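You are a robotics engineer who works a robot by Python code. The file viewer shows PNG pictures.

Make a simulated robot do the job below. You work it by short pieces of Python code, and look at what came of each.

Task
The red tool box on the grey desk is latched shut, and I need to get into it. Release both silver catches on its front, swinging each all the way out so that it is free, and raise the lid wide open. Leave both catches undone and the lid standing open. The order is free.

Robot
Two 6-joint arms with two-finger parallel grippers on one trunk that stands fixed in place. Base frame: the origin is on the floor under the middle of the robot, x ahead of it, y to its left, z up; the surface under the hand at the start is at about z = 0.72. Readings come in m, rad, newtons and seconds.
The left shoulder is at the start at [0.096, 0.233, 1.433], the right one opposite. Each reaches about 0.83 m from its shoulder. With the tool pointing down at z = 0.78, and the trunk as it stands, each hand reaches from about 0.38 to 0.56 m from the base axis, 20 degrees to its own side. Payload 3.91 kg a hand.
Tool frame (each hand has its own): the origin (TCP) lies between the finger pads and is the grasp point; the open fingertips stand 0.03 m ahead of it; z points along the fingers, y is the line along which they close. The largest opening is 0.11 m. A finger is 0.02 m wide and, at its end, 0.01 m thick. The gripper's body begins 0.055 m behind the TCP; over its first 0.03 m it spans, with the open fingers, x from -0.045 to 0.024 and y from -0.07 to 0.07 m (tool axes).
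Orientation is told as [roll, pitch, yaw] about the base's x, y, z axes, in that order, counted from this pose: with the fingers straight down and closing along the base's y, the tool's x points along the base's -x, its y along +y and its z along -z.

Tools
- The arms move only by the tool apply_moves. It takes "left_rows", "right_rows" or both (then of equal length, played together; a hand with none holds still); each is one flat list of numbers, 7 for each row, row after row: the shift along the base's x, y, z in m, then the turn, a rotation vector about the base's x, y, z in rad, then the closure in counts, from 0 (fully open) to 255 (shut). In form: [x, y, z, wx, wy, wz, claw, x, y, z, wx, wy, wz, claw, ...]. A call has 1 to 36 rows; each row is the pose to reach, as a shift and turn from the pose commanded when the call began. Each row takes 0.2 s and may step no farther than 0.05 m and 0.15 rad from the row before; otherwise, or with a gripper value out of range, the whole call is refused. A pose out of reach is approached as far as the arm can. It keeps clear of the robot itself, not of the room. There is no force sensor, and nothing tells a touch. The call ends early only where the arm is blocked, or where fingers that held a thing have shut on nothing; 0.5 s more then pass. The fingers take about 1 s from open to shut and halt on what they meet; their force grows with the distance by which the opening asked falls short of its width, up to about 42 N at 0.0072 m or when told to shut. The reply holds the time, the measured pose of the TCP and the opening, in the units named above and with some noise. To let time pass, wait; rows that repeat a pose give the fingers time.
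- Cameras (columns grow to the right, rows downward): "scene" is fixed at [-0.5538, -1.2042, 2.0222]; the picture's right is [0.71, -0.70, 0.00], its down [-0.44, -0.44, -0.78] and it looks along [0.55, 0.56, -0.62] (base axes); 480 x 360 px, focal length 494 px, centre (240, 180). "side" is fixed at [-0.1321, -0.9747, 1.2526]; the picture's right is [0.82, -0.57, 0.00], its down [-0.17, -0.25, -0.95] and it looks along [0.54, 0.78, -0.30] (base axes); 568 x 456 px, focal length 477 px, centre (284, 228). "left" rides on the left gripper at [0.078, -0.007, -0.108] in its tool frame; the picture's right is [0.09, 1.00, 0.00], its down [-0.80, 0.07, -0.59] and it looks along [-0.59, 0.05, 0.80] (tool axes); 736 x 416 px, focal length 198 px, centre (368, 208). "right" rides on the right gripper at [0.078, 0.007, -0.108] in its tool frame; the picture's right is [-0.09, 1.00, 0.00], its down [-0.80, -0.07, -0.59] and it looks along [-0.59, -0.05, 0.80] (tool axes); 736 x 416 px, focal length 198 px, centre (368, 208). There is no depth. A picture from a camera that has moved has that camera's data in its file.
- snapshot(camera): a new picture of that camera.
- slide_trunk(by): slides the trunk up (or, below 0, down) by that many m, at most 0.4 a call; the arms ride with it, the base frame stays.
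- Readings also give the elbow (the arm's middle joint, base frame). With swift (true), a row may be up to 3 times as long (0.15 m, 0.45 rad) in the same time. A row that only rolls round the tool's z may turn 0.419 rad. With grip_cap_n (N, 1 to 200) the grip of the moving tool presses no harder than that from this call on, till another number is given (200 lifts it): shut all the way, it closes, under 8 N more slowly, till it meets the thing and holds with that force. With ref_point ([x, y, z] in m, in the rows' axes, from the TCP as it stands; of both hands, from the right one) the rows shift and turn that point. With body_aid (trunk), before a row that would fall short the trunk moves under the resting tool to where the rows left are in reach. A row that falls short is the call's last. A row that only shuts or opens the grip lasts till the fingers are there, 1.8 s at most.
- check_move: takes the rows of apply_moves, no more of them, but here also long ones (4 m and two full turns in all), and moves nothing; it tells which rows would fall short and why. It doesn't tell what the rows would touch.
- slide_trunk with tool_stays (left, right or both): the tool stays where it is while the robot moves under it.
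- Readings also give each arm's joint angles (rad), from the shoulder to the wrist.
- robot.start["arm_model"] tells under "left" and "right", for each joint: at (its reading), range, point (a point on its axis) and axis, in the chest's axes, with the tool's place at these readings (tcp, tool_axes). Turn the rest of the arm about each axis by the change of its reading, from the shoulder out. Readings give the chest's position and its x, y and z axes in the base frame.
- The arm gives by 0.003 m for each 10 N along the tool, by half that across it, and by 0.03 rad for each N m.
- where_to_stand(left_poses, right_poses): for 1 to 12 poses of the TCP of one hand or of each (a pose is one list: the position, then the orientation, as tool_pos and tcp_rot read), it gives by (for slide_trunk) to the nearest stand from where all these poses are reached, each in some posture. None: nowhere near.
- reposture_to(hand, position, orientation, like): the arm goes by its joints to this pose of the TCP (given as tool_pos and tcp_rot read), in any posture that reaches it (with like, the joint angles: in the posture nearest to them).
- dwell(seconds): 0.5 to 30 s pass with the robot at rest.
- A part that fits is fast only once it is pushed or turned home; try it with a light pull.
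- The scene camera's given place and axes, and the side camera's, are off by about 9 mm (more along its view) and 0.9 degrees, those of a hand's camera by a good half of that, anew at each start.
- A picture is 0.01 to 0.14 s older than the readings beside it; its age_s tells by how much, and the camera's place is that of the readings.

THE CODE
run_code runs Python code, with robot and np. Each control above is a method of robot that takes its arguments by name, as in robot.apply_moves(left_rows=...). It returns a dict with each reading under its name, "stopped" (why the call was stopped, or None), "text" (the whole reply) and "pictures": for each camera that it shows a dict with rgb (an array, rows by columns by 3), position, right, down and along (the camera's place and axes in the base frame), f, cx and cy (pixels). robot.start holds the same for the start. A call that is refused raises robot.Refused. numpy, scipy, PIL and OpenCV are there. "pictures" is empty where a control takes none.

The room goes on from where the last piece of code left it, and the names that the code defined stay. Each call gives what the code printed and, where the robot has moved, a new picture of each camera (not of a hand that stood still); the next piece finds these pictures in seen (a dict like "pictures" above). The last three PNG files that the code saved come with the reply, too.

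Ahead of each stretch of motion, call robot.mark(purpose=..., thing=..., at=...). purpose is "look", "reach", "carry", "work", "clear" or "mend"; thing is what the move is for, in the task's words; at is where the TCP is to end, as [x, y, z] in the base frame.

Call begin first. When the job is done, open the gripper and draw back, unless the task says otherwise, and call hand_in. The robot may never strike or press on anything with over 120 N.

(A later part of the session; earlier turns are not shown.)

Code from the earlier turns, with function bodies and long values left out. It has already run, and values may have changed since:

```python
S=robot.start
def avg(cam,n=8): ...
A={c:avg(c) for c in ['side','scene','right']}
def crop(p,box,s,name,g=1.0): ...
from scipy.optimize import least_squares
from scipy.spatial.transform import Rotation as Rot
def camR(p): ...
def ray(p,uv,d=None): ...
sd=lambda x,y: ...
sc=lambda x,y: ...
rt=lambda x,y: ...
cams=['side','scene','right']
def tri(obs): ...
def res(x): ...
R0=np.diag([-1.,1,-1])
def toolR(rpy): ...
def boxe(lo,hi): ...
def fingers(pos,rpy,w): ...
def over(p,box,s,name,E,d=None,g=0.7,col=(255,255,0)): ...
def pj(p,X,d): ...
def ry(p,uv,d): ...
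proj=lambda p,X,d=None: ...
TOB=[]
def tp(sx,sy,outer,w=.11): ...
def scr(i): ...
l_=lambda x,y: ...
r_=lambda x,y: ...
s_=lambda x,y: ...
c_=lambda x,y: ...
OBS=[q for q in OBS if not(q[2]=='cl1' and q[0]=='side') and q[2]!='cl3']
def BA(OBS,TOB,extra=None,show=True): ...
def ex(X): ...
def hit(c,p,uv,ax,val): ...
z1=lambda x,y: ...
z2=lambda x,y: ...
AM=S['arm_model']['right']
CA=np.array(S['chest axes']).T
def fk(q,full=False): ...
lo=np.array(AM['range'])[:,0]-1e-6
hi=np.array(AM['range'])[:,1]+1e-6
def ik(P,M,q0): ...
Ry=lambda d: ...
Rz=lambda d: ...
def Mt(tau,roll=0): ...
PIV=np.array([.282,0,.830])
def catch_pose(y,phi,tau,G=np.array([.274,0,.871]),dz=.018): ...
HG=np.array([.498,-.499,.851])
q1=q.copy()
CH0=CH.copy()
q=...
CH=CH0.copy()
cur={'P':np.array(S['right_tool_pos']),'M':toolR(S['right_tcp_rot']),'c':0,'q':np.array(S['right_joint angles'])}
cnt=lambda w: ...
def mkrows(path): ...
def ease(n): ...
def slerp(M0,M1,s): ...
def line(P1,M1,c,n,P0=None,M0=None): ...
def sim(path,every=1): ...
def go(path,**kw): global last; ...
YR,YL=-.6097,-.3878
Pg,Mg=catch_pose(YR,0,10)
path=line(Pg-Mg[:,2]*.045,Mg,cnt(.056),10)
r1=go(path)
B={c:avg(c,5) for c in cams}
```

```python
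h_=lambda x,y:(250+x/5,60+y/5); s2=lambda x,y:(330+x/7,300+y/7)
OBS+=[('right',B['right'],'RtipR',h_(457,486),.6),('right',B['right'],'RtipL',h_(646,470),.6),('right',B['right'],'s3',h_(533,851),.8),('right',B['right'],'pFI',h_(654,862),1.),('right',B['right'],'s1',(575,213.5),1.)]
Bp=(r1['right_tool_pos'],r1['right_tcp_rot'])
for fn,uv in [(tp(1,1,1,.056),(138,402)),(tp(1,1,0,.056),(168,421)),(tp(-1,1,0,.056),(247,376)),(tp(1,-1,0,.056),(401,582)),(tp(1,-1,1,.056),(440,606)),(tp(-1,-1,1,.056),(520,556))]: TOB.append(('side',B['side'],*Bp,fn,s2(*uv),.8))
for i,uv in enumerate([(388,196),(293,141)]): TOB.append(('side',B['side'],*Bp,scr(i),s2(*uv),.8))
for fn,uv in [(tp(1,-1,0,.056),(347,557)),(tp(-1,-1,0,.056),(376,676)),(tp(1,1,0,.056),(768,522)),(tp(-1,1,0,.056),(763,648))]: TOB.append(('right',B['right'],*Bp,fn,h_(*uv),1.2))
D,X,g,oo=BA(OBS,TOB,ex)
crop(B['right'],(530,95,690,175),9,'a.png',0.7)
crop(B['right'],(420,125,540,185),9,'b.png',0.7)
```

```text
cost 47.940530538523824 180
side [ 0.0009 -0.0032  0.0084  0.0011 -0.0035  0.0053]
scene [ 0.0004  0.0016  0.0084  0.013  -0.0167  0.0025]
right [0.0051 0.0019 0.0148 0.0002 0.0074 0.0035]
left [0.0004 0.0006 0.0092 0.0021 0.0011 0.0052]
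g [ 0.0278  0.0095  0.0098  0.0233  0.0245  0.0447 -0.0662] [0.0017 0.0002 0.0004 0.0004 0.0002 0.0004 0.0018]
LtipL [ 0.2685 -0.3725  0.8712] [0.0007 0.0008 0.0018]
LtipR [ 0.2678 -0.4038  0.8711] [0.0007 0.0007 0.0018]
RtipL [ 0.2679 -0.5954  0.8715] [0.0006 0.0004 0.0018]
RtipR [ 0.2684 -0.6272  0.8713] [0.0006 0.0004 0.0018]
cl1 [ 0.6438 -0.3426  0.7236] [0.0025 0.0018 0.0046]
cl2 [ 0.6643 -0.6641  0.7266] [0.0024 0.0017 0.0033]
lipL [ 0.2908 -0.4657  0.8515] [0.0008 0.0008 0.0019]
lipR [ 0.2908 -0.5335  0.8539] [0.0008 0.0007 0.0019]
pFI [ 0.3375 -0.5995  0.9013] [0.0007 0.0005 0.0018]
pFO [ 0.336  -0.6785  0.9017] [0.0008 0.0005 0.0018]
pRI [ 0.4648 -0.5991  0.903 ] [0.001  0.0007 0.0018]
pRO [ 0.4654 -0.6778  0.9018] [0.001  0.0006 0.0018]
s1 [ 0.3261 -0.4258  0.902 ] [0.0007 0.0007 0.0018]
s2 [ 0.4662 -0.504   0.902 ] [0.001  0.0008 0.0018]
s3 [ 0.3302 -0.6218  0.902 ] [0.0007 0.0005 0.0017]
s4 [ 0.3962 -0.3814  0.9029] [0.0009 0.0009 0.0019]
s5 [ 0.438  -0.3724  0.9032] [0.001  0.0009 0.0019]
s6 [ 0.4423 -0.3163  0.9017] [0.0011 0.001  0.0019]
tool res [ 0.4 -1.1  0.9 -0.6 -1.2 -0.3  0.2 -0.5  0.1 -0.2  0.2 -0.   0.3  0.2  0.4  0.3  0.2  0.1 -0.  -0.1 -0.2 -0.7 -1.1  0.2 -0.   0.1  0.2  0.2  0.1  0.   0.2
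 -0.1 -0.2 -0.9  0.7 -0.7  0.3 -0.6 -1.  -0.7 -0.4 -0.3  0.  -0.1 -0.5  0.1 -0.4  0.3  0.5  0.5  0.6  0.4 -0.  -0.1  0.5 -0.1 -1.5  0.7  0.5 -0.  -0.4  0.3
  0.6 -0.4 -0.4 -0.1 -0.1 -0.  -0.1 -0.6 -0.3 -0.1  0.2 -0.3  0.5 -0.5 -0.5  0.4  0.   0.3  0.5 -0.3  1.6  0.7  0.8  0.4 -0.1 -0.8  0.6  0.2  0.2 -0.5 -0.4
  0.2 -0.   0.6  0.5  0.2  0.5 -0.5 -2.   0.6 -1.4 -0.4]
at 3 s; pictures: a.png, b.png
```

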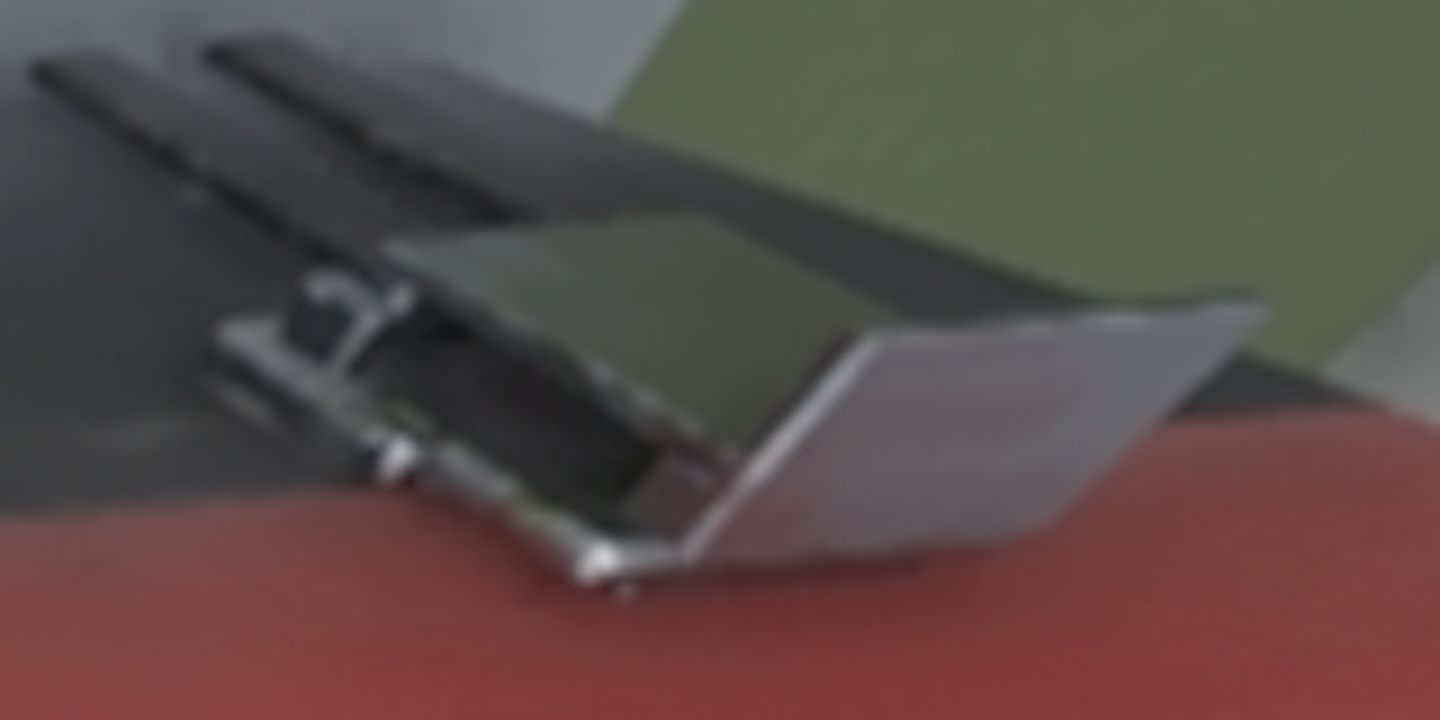

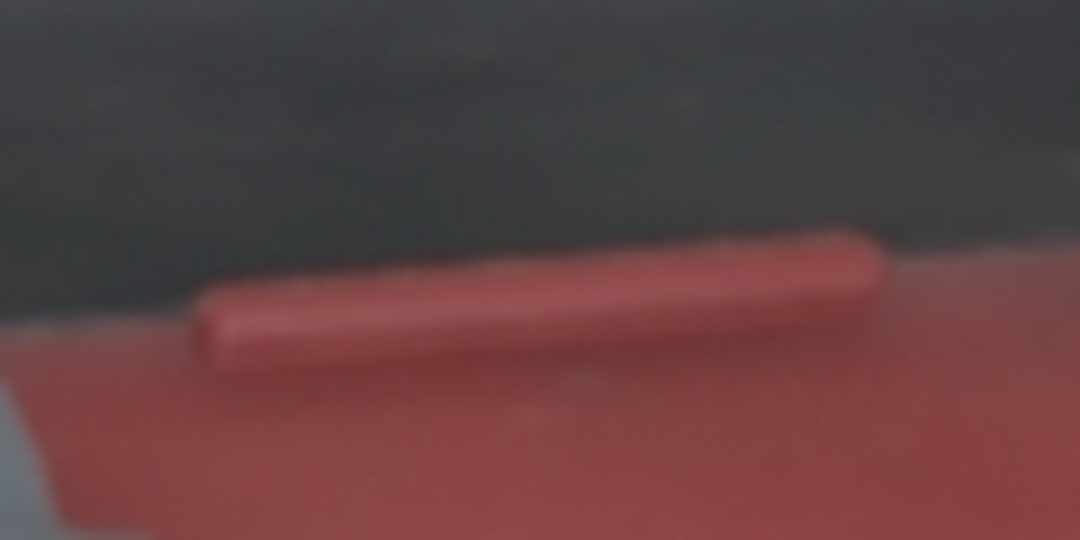

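```python
YR,YL=-.6113,-.3882
PIV=np.array([.282,0,.828]); G=np.array([.275,0,.868])
cp=lambda y,phi,tau:catch_pose(y,phi,tau,G)
tau_of=lambda phi:10+phi*0.25
Pg,Mg=cp(YR,0,10)
path=line(Pg,Mg,cnt(.048),4)+[(Pg,Mg,255)]
robot.mark(purpose='reach',thing='right silver catch',at=[float(v) for v in Pg])
r=go(path,grip_cap_n=12)
if 0.026<r['right_width']<0.034:
    path=[(*cp(YR,40*s,tau_of(40*s)),255) for s in ease(6)]
    robot.mark(purpose='work',thing='right silver catch',at=[float(v) for v in path[-1][0]])
    r=go(path)
C={c:avg(c,3) for c in cams}
crop(C['right'],(270,100,470,260),6,'a.png',0.7)
crop(C['side'],(320,330,440,456),8,'b.png',0.7)
```

```text
stopped None t 5.8 pos [0.2696, -0.6109, 0.8856] err [-0.0023  0.0004 -0.0001] roterr [0.002  0.0005 0.0023] w 0.0317 q [-0.344  0.916  0.     1.3    1.098 -0.92  -0.37 ] chest [0.0049, -0.0051, 1.4224]
stopped None t 7.5 pos [0.2427, -0.6097, 0.8734] err [-0.0021  0.0016  0.0023] roterr [-0.0009 -0.0049 -0.0043] w 0.0317 q [-0.463  0.894  0.     1.29   1.274 -0.648 -0.539] chest [0.0041, -0.0037, 1.424]
at 7 s; pictures: scene, right, side, a.png, b.png
```

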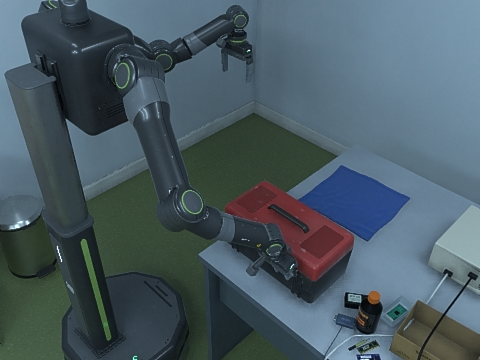

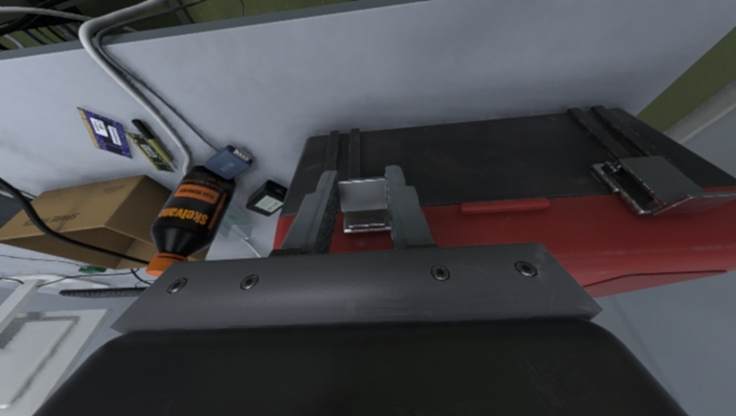

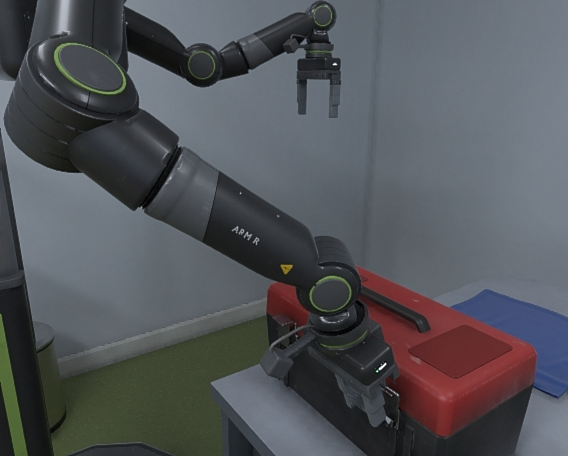

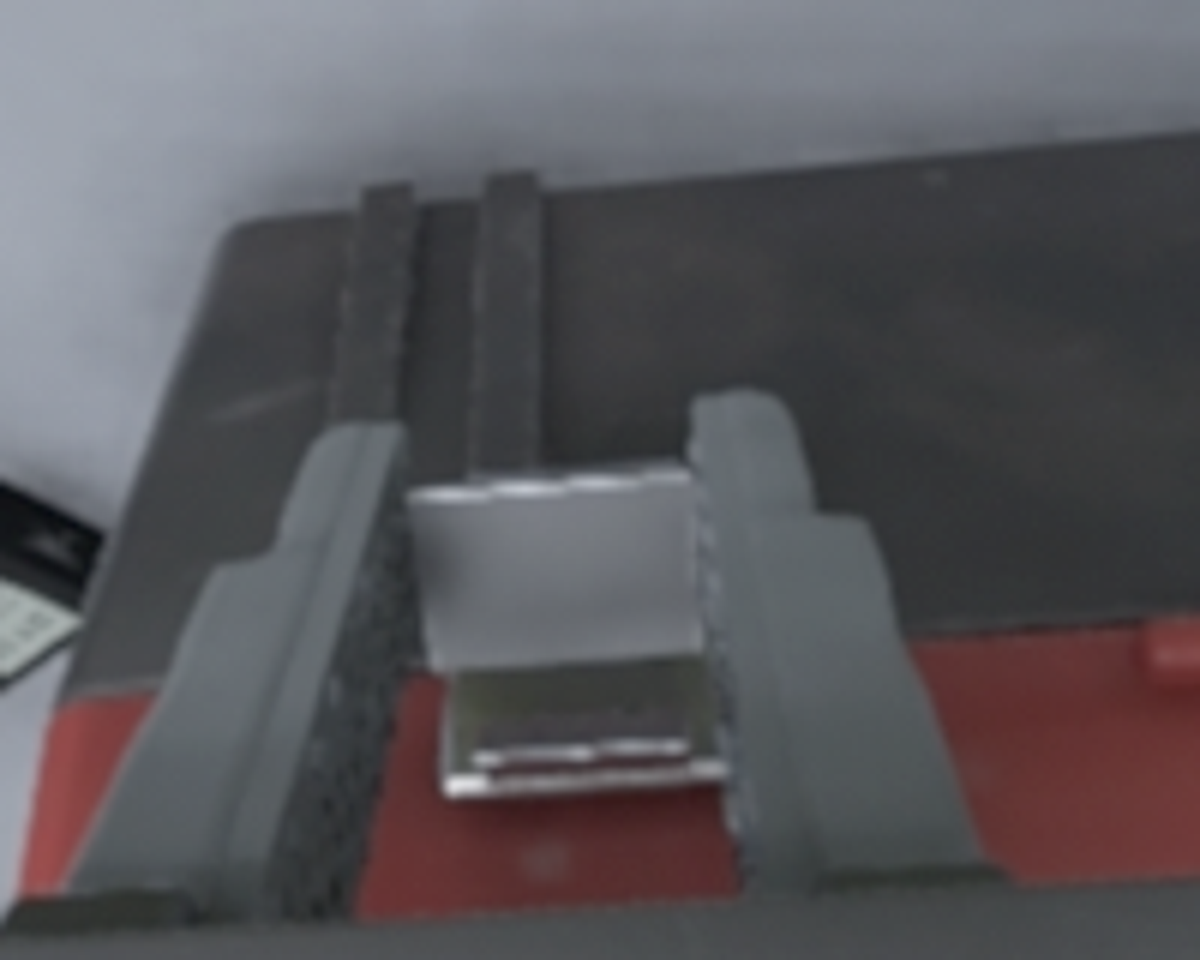

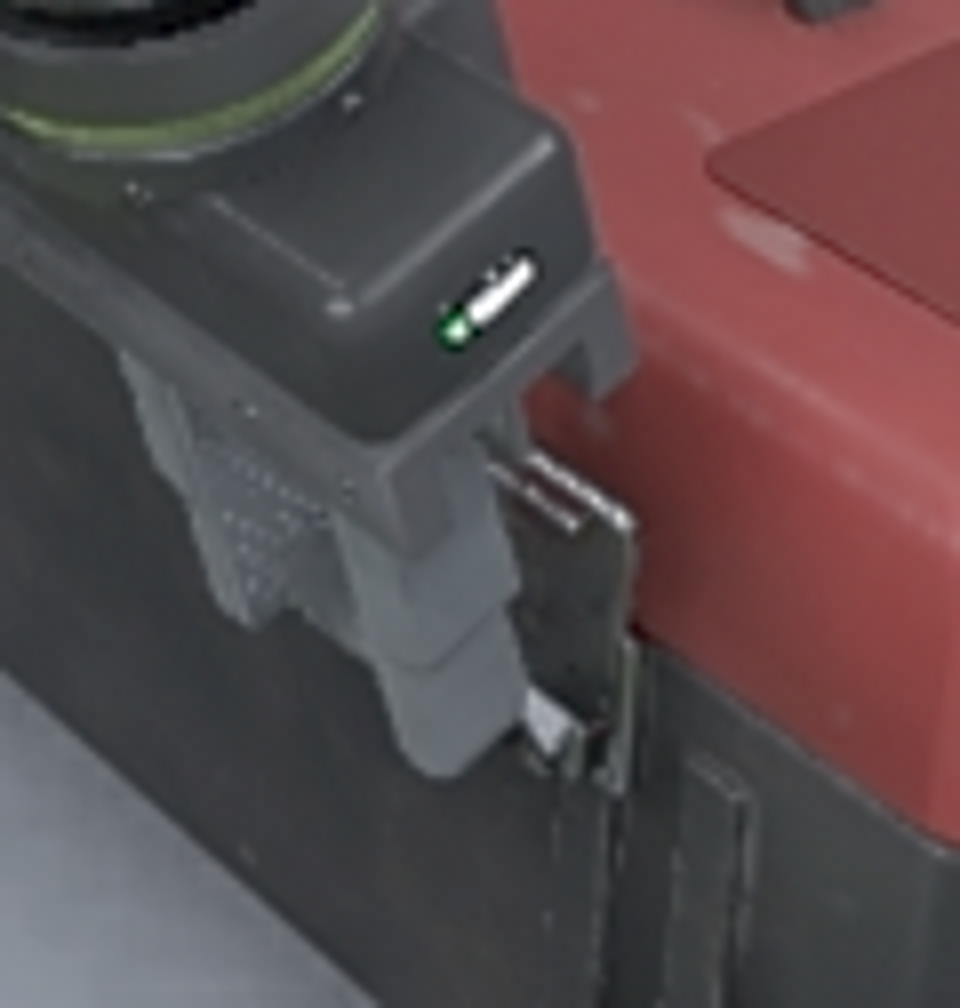

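```python
import cv2
def catchE(y,phi,piv=None):
    piv=PIV if piv is None else piv
    E=boxe((.268,y-.016,.869),(.2885,y+.016,.8713))+boxe((.280,y-.016,.824),(.283,y+.016,.869))
    return [(piv+Ry(-phi)@(a-piv),piv+Ry(-phi)@(b-piv)) for a,b in E]
def shift(a,b,box):
    f=lambda p:cv2.cvtColor(p['rgb'],cv2.COLOR_RGB2GRAY)[box[1]:box[3],box[0]:box[2]].astype(np.float32)
    W=np.eye(2,3,dtype=np.float32); c,W=cv2.findTransformECC(f(a),f(b),W,cv2.MOTION_TRANSLATION); return W[:,2],round(c,3)
print('box shift px',shift(A['side'],C['side'],(430,330,545,450)))
over(C['right'],(300,130,440,260),7,'c.png',catchE(YR,40),D['right'])
path=[(*cp(YR,40+50*s,tau_of(40+50*s)),255) for s in ease(6)]
robot.mark(purpose='work',thing='right silver catch',at=[float(v) for v in path[-1][0]])
r=go(path,grip_cap_n=6)
C2={c:avg(c,3) for c in cams}
print('box shift px',shift(A['side'],C2['side'],(430,330,545,450)))
over(C2['right'],(300,130,440,260),7,'a.png',catchE(YR,90),D['right'])
over(C2['side'],(320,350,440,456),8,'b.png',catchE(YR,90),D['side'])
```

```text
box shift px (array([-0.8617,  0.1055], dtype=float32), 0.997)
stopped None t 9.0 pos [0.2293, -0.61, 0.8372] err [-0.003   0.0013  0.001 ] roterr [-0.0042  0.0002 -0.0067] w 0.0321 q [-0.456  0.785  0.     1.096  1.792 -0.45  -1.169] chest [0.0034, -0.0031, 1.4254]
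box shift px (array([-0.7329,  0.1025], dtype=float32), 0.997)
at 9 s; pictures: scene, right, side, c.png, a.png, b.png
```

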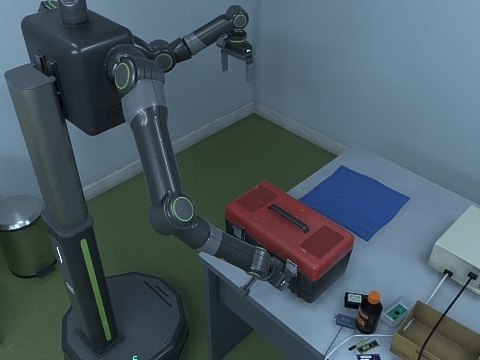

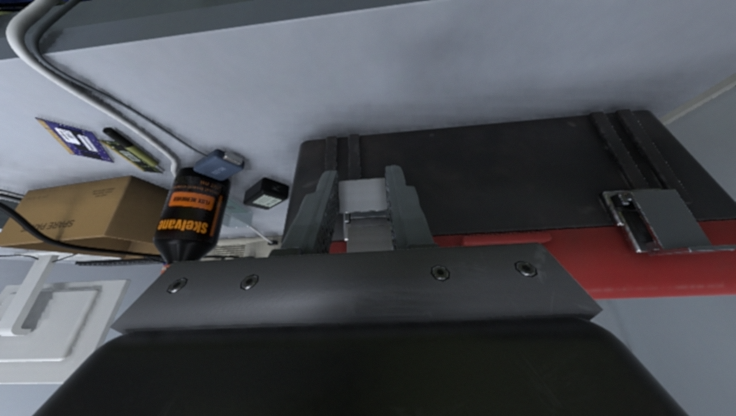

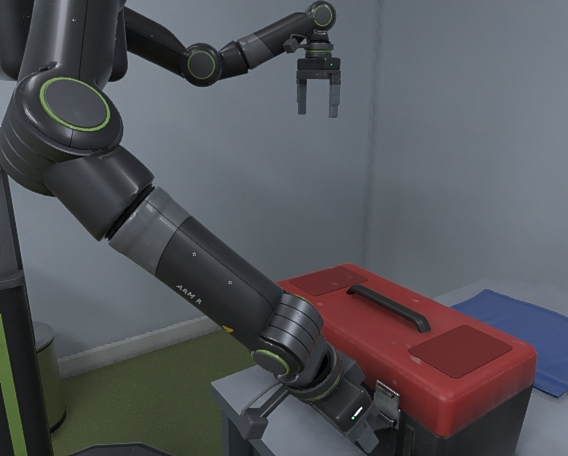

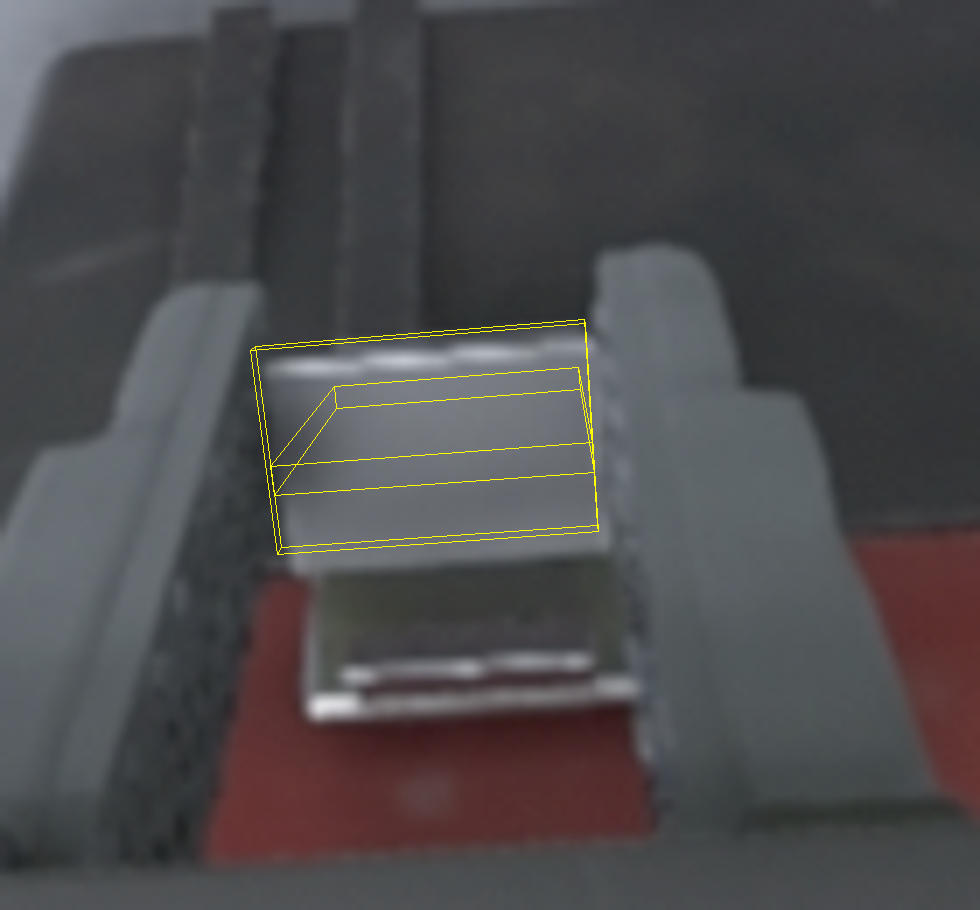

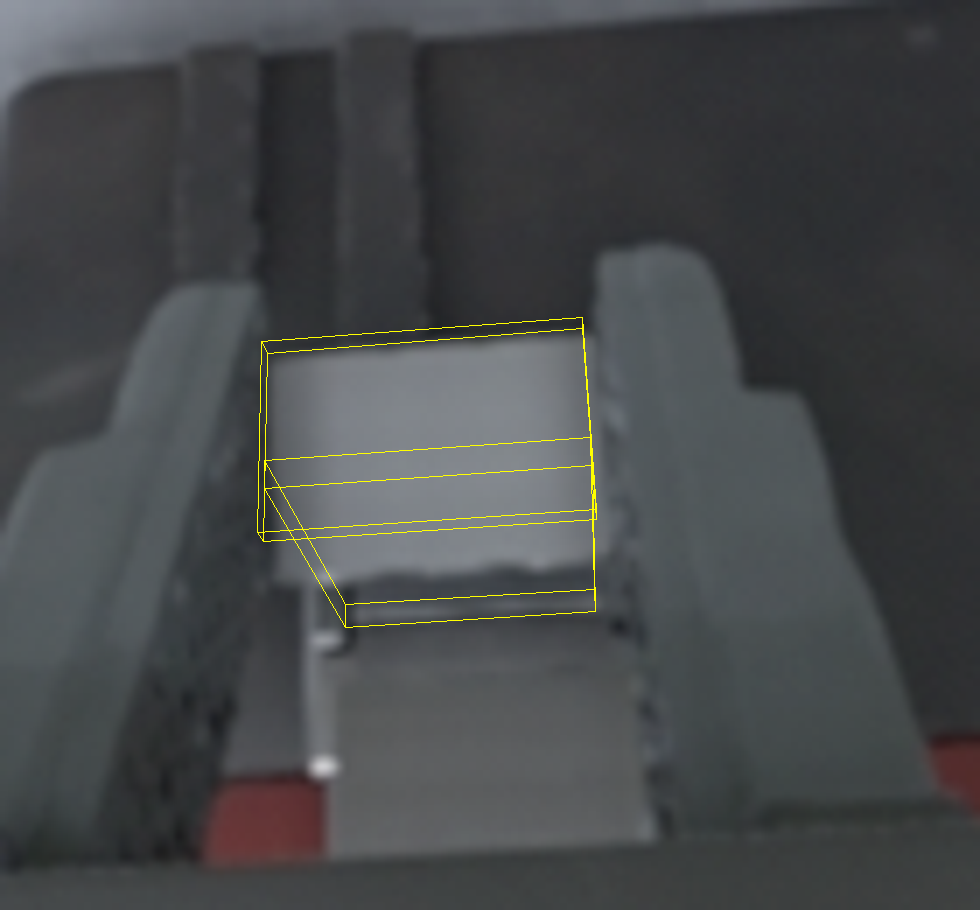

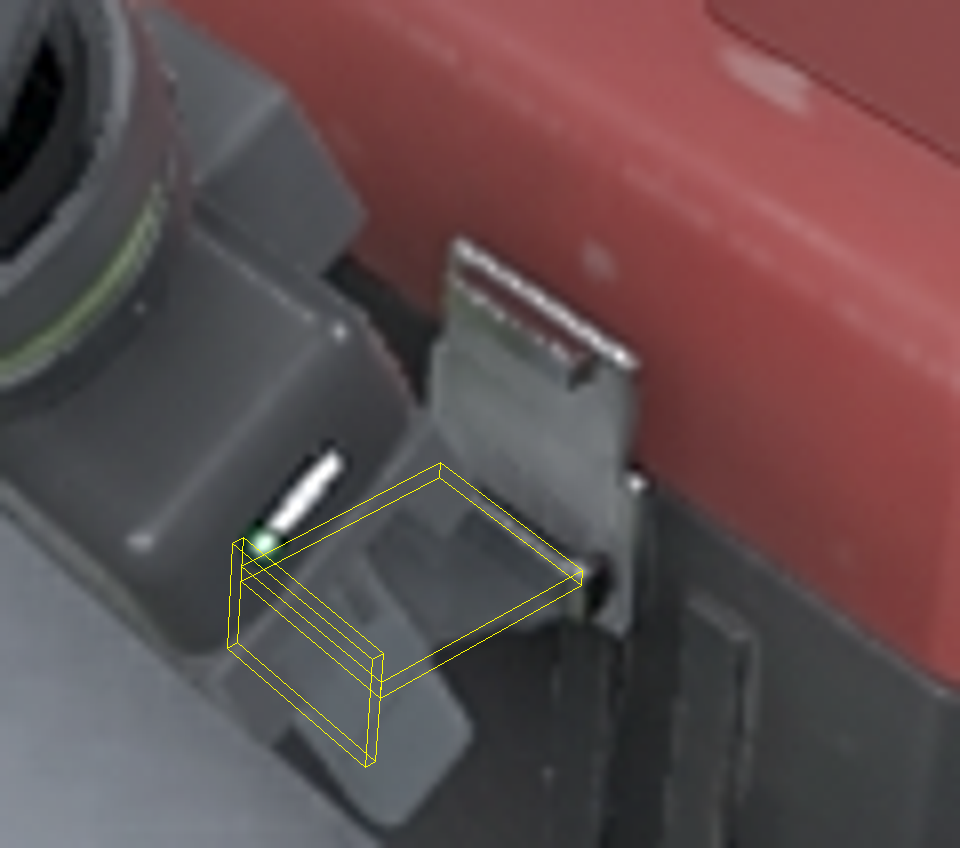

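```python
path=[(*cp(YR,90+20*s,tau_of(90+20*s)),255) for s in ease(3)]
robot.mark(purpose='work',thing='right silver catch',at=[float(v) for v in path[-1][0]])
r=go(path,grip_cap_n=5)
C3={c:avg(c,3) for c in cams}
print('box shift px',shift(A['side'],C3['side'],(430,330,545,450)))
over(C3['right'],(300,130,440,260),7,'a.png',catchE(YR,110),D['right'])
over(C3['side'],(320,350,440,456),8,'b.png',catchE(YR,110),D['side'])
```

```text
stopped None t 10.1 pos [0.2337, -0.6101, 0.8235] err [-0.0021  0.0012  0.0015] roterr [-0.0024 -0.0005 -0.0028] w 0.0321 q [-0.41   0.744  0.     0.974  2.1   -0.463 -1.524] chest [0.0032, -0.0028, 1.4254]
box shift px (array([-0.3186, -0.0759], dtype=float32), 0.994)
at 10 s; pictures: scene, right, side, a.png, b.png
```

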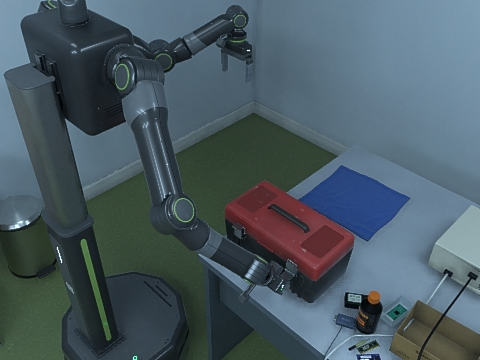

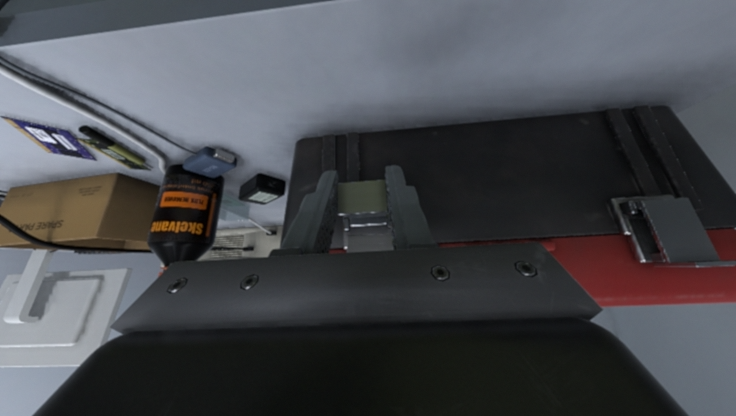

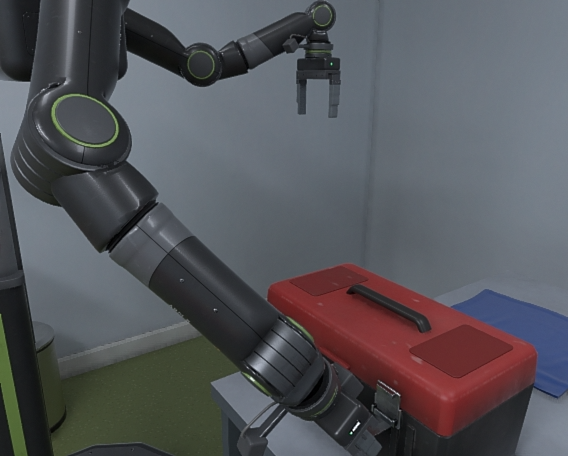

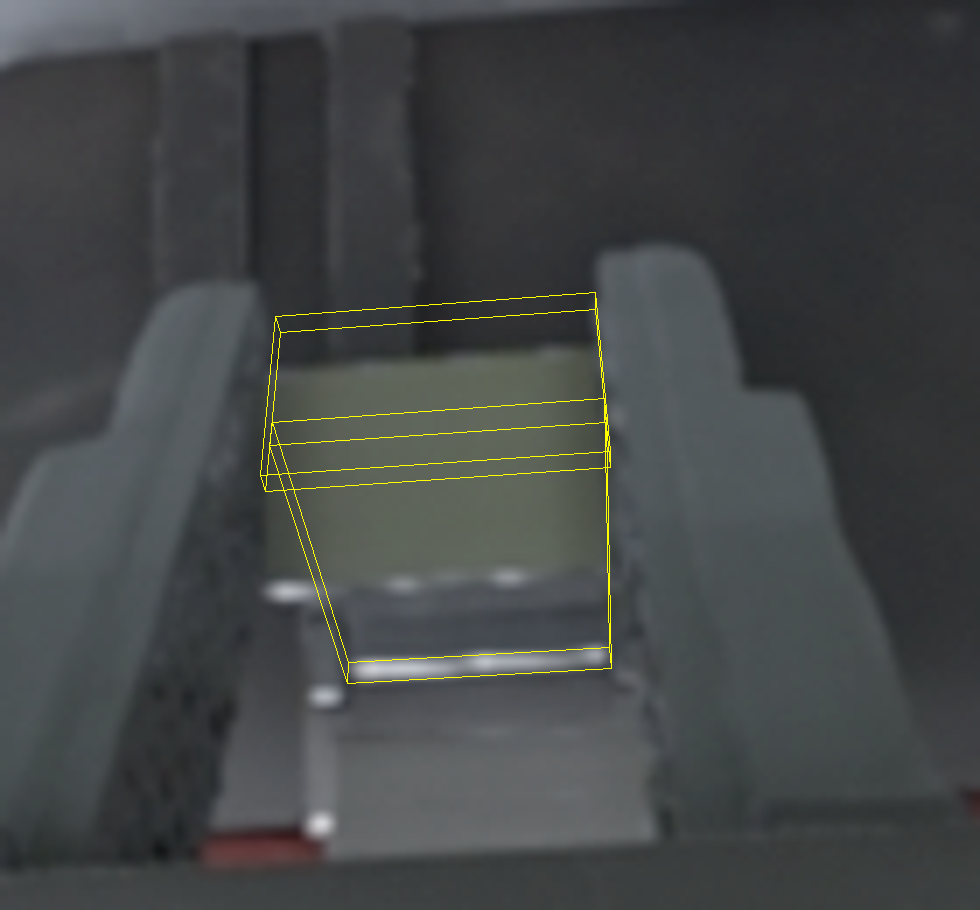

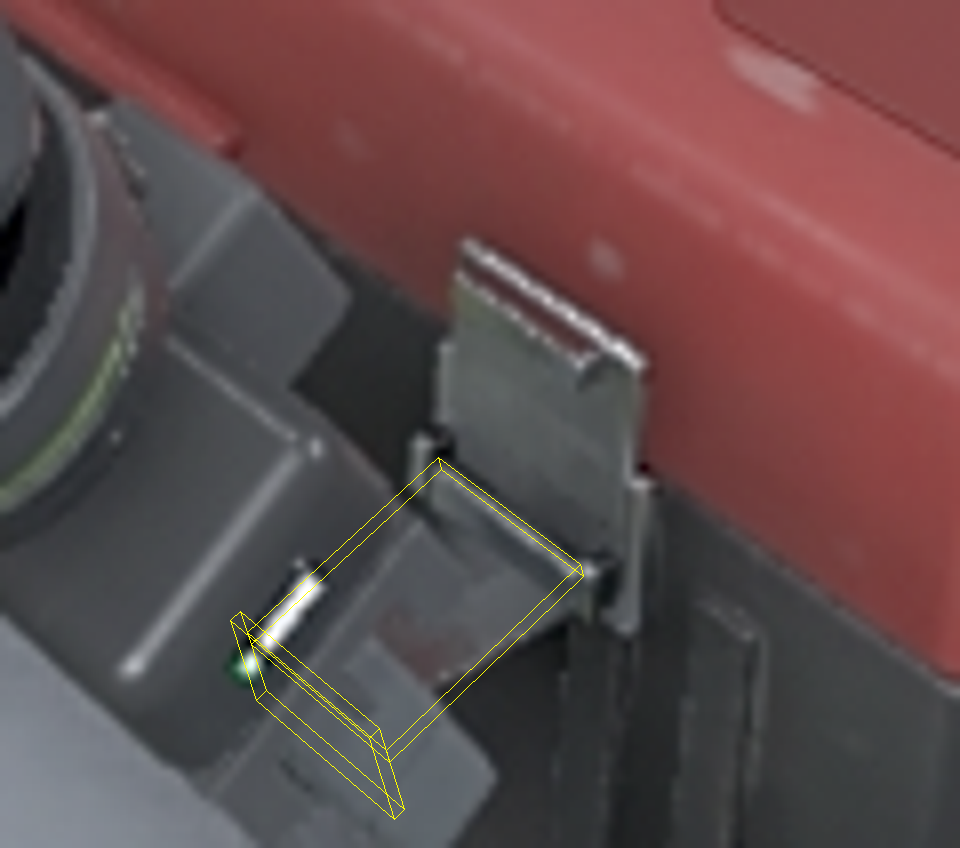

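```python
def fitphi(p,y,uvs,piv,dx=0):
    pts=[np.array([.268,y,.8708]),np.array([.289,y,.8708])]
    def f(x): return np.ravel([pj(p,piv+Ry(-x[0])@(a-piv)+[dx,x[1],0],D['right'])-uv for a,uv in zip(pts,uvs)])
    o=least_squares(f,[80,0],x_scale=[1,.001]); return o.x,o.fun
k_=lambda x,y:(300+x/7,130+y/7)
for piv in ([.282,0,.828],[.285,0,.8285],[.287,0,.8285]):
    for p,uv in [(C,[(430,357),(450,567)]),(C2,[(430,342),(445,572)]),(C3,[(435,358),(440,580)])]:
        print(piv,*fitphi(p['right'],YR,[k_(*u) for u in uv],np.array(piv),-.001))
path=[(*cp(YR,110+14*s,tau_of(110)+1*s),255) for s in ease(3)]
sim(path)
crop(C3['right'],(590,170,736,280),9,'a.png',0.7)
```

```text
[0.282, 0, 0.828] [36.3144  0.0011] [-0.07    0.2134  0.0725 -0.2746]
[0.282, 0, 0.828] [85.0552  0.0014] [ 0.5292  1.7735 -0.4629 -1.3038]
[0.282, 0, 0.828] [96.4722  0.0004] [-0.0273  1.1051  0.0542 -0.7458]
[0.285, 0, 0.8285] [35.2385  0.001 ] [-0.0676  0.4624  0.0689 -0.5931]
[0.285, 0, 0.8285] [83.5682  0.001 ] [ 0.5016  2.0606 -0.4326 -1.5309]
[0.285, 0, 0.8285] [94.7513  0.    ] [-0.0664  1.3723  0.0979 -0.9356]
[0.287, 0, 0.8285] [34.3147  0.0009] [-0.0705  0.628   0.071  -0.8068]
[0.287, 0, 0.8285] [81.9354  0.0009] [ 0.4611  2.1247 -0.3955 -1.6089]
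[0.287, 0, 0.8285] [92.8491 -0.0001] [-0.1186  1.3704  0.1469 -0.9574]
0 [ 0.2372 -0.6113  0.8197] [-0.37  0.73  0.    0.92  2.12 -0.49 -1.56] 0.0 255
1 [ 0.2398 -0.6113  0.816 ] [-0.36  0.72  0.    0.89  2.14 -0.5  -1.6 ] 0.0 255
2 [ 0.2415 -0.6113  0.8139] [-0.35  0.72  0.    0.87  2.16 -0.5  -1.62] 0.0 255
every row is in reach
at 10 s; pictures: scene, side, a.png
```

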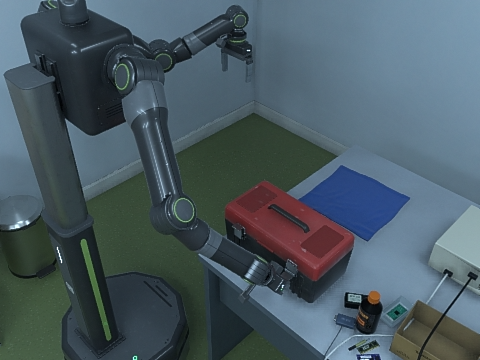

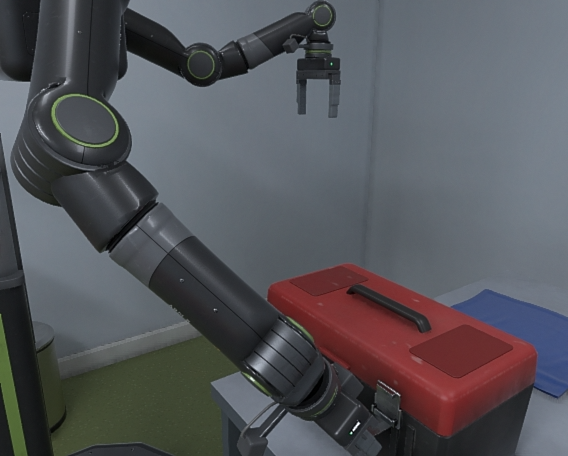

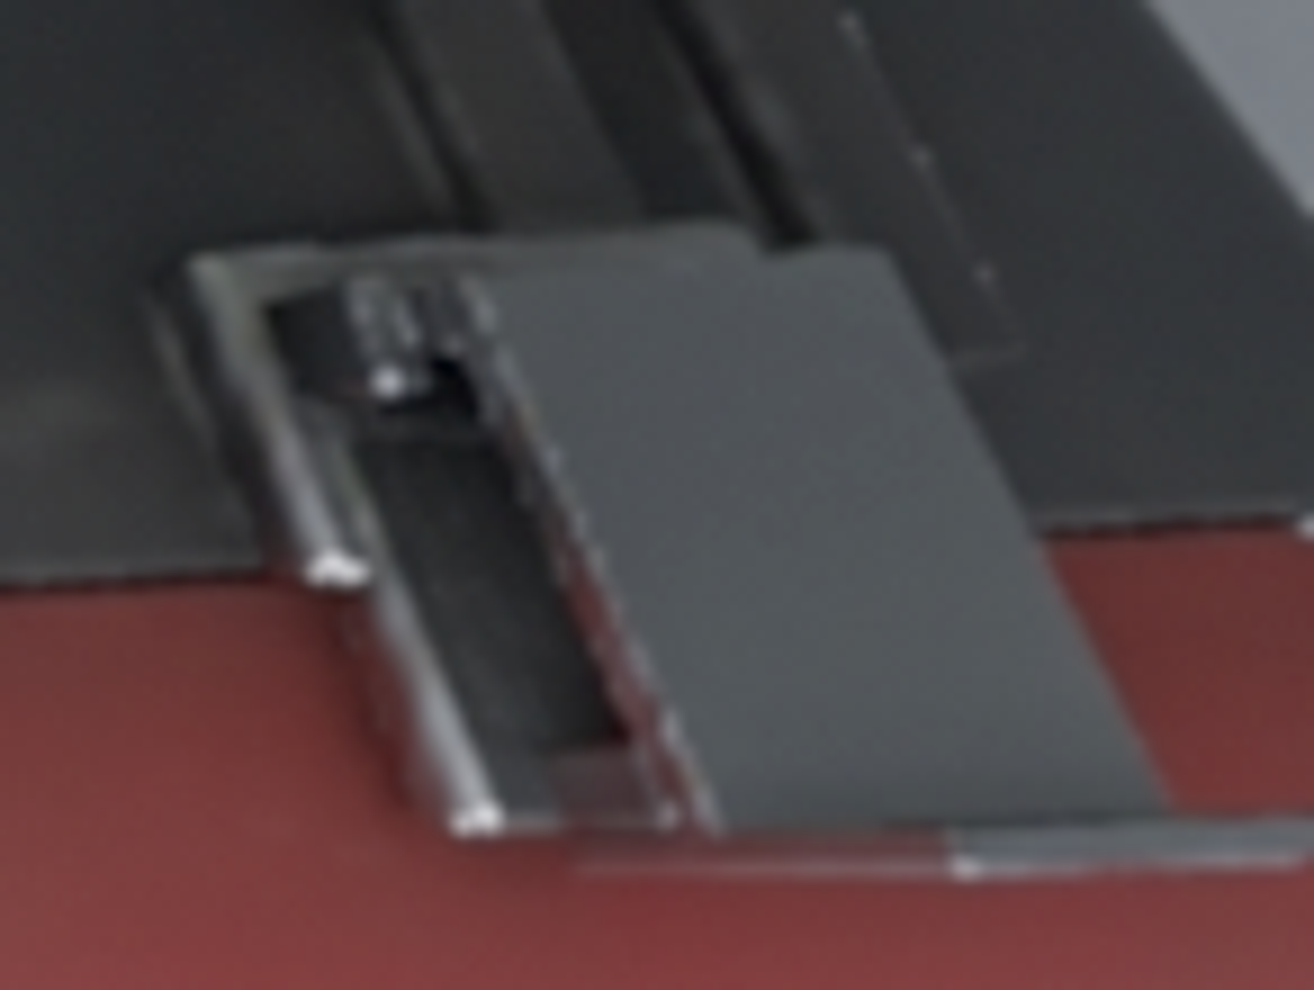

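```python
P1=cur['P']+np.array([.001,0,-.007])
path=line(P1,cur['M'],255,2)
robot.mark(purpose='work',thing='right silver catch',at=[float(v) for v in P1])
r=go(path,grip_cap_n=5)
C4={c:avg(c,3) for c in cams}
print('box shift px',shift(A['side'],C4['side'],(430,330,545,450)))
over(C4['right'],(300,130,440,260),7,'a.png',catchE(YR,97),D['right'])
over(C4['side'],(320,350,440,456),8,'b.png',catchE(YR,97),D['side'])
```

```text
stopped None t 10.9 pos [0.2347, -0.612, 0.8171] err [-0.0021 -0.0007  0.0021] roterr [-0.0008 -0.0025 -0.0026] w 0.0321 q [-0.386  0.731  0.     0.929  2.126 -0.48  -1.571] chest [0.0037, -0.0028, 1.4254]
box shift px (array([-0.3443, -0.1189], dtype=float32), 0.992)
at 11 s; pictures: scene, right, side, a.png, b.png
```

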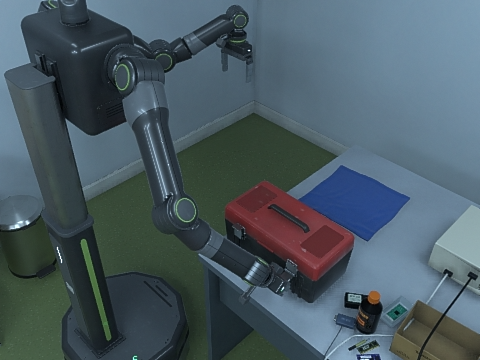

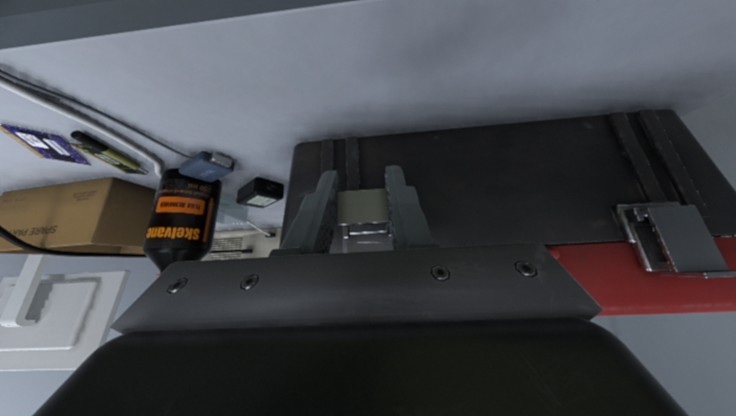

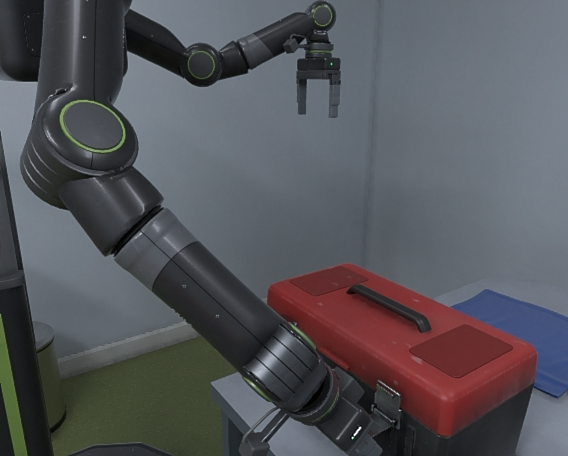

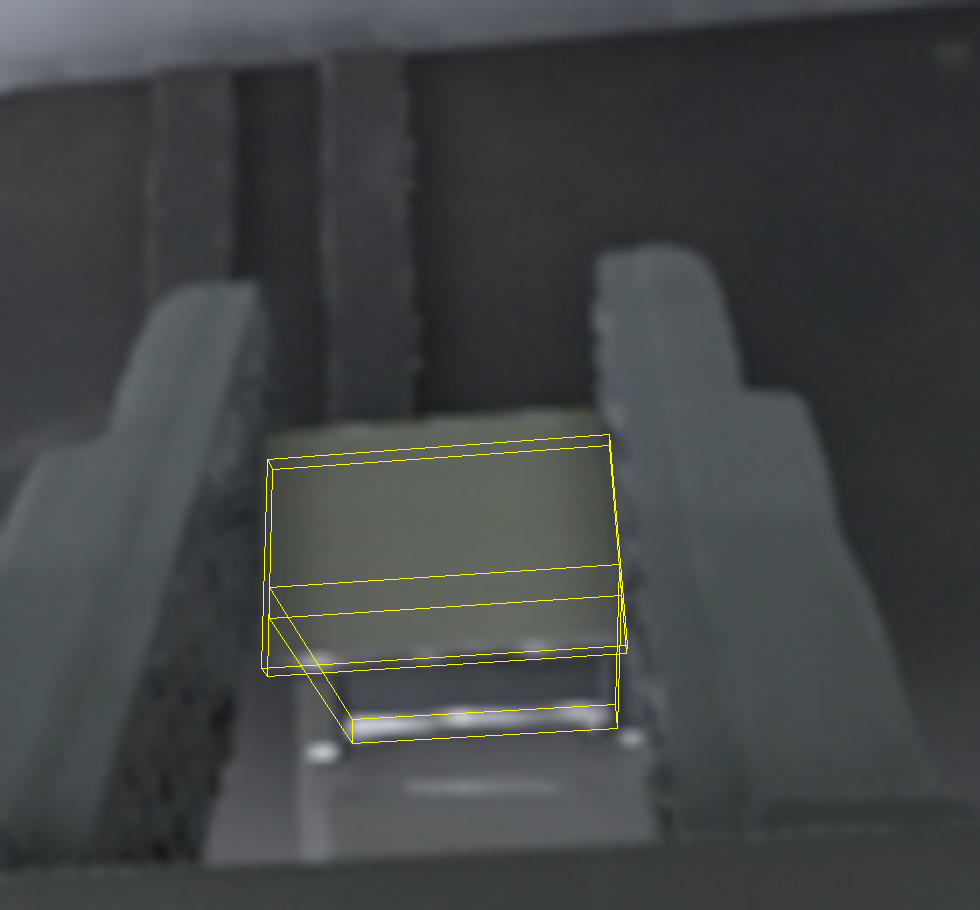

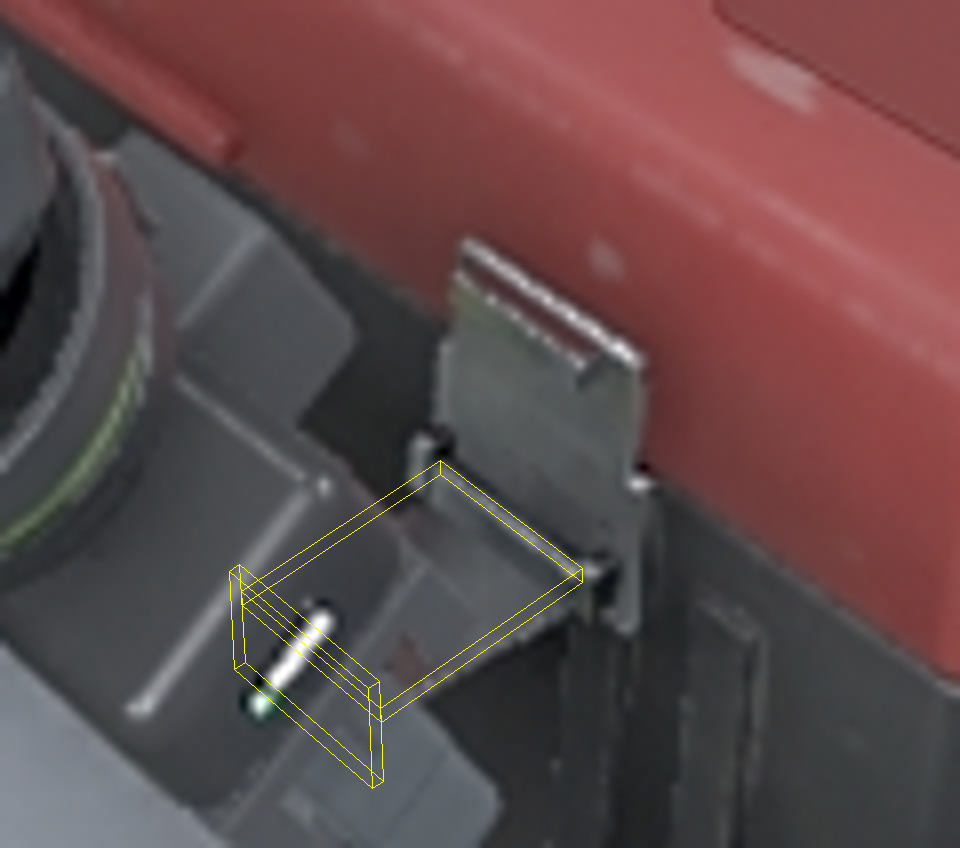

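```python
from scipy.interpolate import PchipInterpolator
def spline(pts,M1,c,n,rs=(0,1)):
    pts=np.array([cur['P']]+list(pts)); u=np.r_[0,np.cumsum(np.linalg.norm(np.diff(pts,axis=0),axis=1))]; u/=u[-1]
    f=PchipInterpolator(u,pts)
    return [(f(s),slerp(cur['M'],M1,np.clip((s-rs[0])/(rs[1]-rs[0]),0,1)),c) for s in ease(n)]
Pg,Mg=cp(YL,0,10); Pg=Pg+[.001,0,0]
w=cnt(.056)
robot.mark(purpose='clear',thing='right silver catch',at=[float(v) for v in cur['P']])
go([(cur['P'],cur['M'],w)],grip_cap_n=12)
path=spline([(.222,-.610,.872),(.235,-.54,.925),(.258,-.42,.935),(.268,-.389,.912),Pg],Mg,w,14,(.1,.85))
sim(path,2)
robot.mark(purpose='reach',thing='left silver catch',at=[float(v) for v in Pg])
r=go(path)
E1={c:avg(c,3) for c in cams}
over(E1['right'],(300,130,440,260),7,'a.png',catchE(YL,0),D['right'])
over(E1['side'],(240,270,440,456),5,'b.png',catchE(YR,97),D['side'])
```

```text
stopped None t 11.6 pos [0.2353, -0.6113, 0.8157] err [-0.0015  0.      0.0007] roterr [-0.0008 -0.0025 -0.0036] w 0.0557 q [-0.382  0.728  0.     0.923  2.126 -0.48  -1.576] chest [0.0046, -0.0044, 1.424]
0 [ 0.2332 -0.6113  0.8251] [-0.4   0.74  0.    0.96  2.1  -0.48 -1.53] 0.0 125
2 [ 0.223  -0.6105  0.8612] [-0.52  0.82  0.    1.16  1.98 -0.42 -1.29] 0.0 125
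4 [ 0.2264 -0.5858  0.904 ] [-0.63  0.92  0.    1.46  1.42 -0.42 -0.6 ] 0.0 125
6 [ 0.2385 -0.5209  0.9279] [-0.65  0.92  0.    1.75  0.89 -0.65 -0.02] 0.0 125
8 [ 0.2507 -0.4527  0.9341] [-0.57  0.78  0.    1.93  0.67 -1.02  0.13] 0.0 125
10 [ 0.2633 -0.3995  0.9265] [-0.46  0.58  0.    1.99  0.53 -1.3   0.12] 0.0 125
12 [ 0.2714 -0.3883  0.8959] [-0.42  0.48  0.    1.89  0.45 -1.28  0.05] 0.0 125
13 [ 0.2729 -0.3882  0.8857] [-0.41  0.46  0.    1.86  0.44 -1.25  0.03] 0.0 125
every row is in reach
stopped None t 14.9 pos [0.2711, -0.3876, 0.8857] err [-0.0018  0.0006 -0.    ] roterr [-0.003   0.0005 -0.0015] w 0.0557 q [-0.426  0.461  0.     1.876  0.436 -1.255  0.035] chest [0.0034, -0.003, 1.4228]
at 15 s; pictures: scene, right, side, a.png, b.png
```

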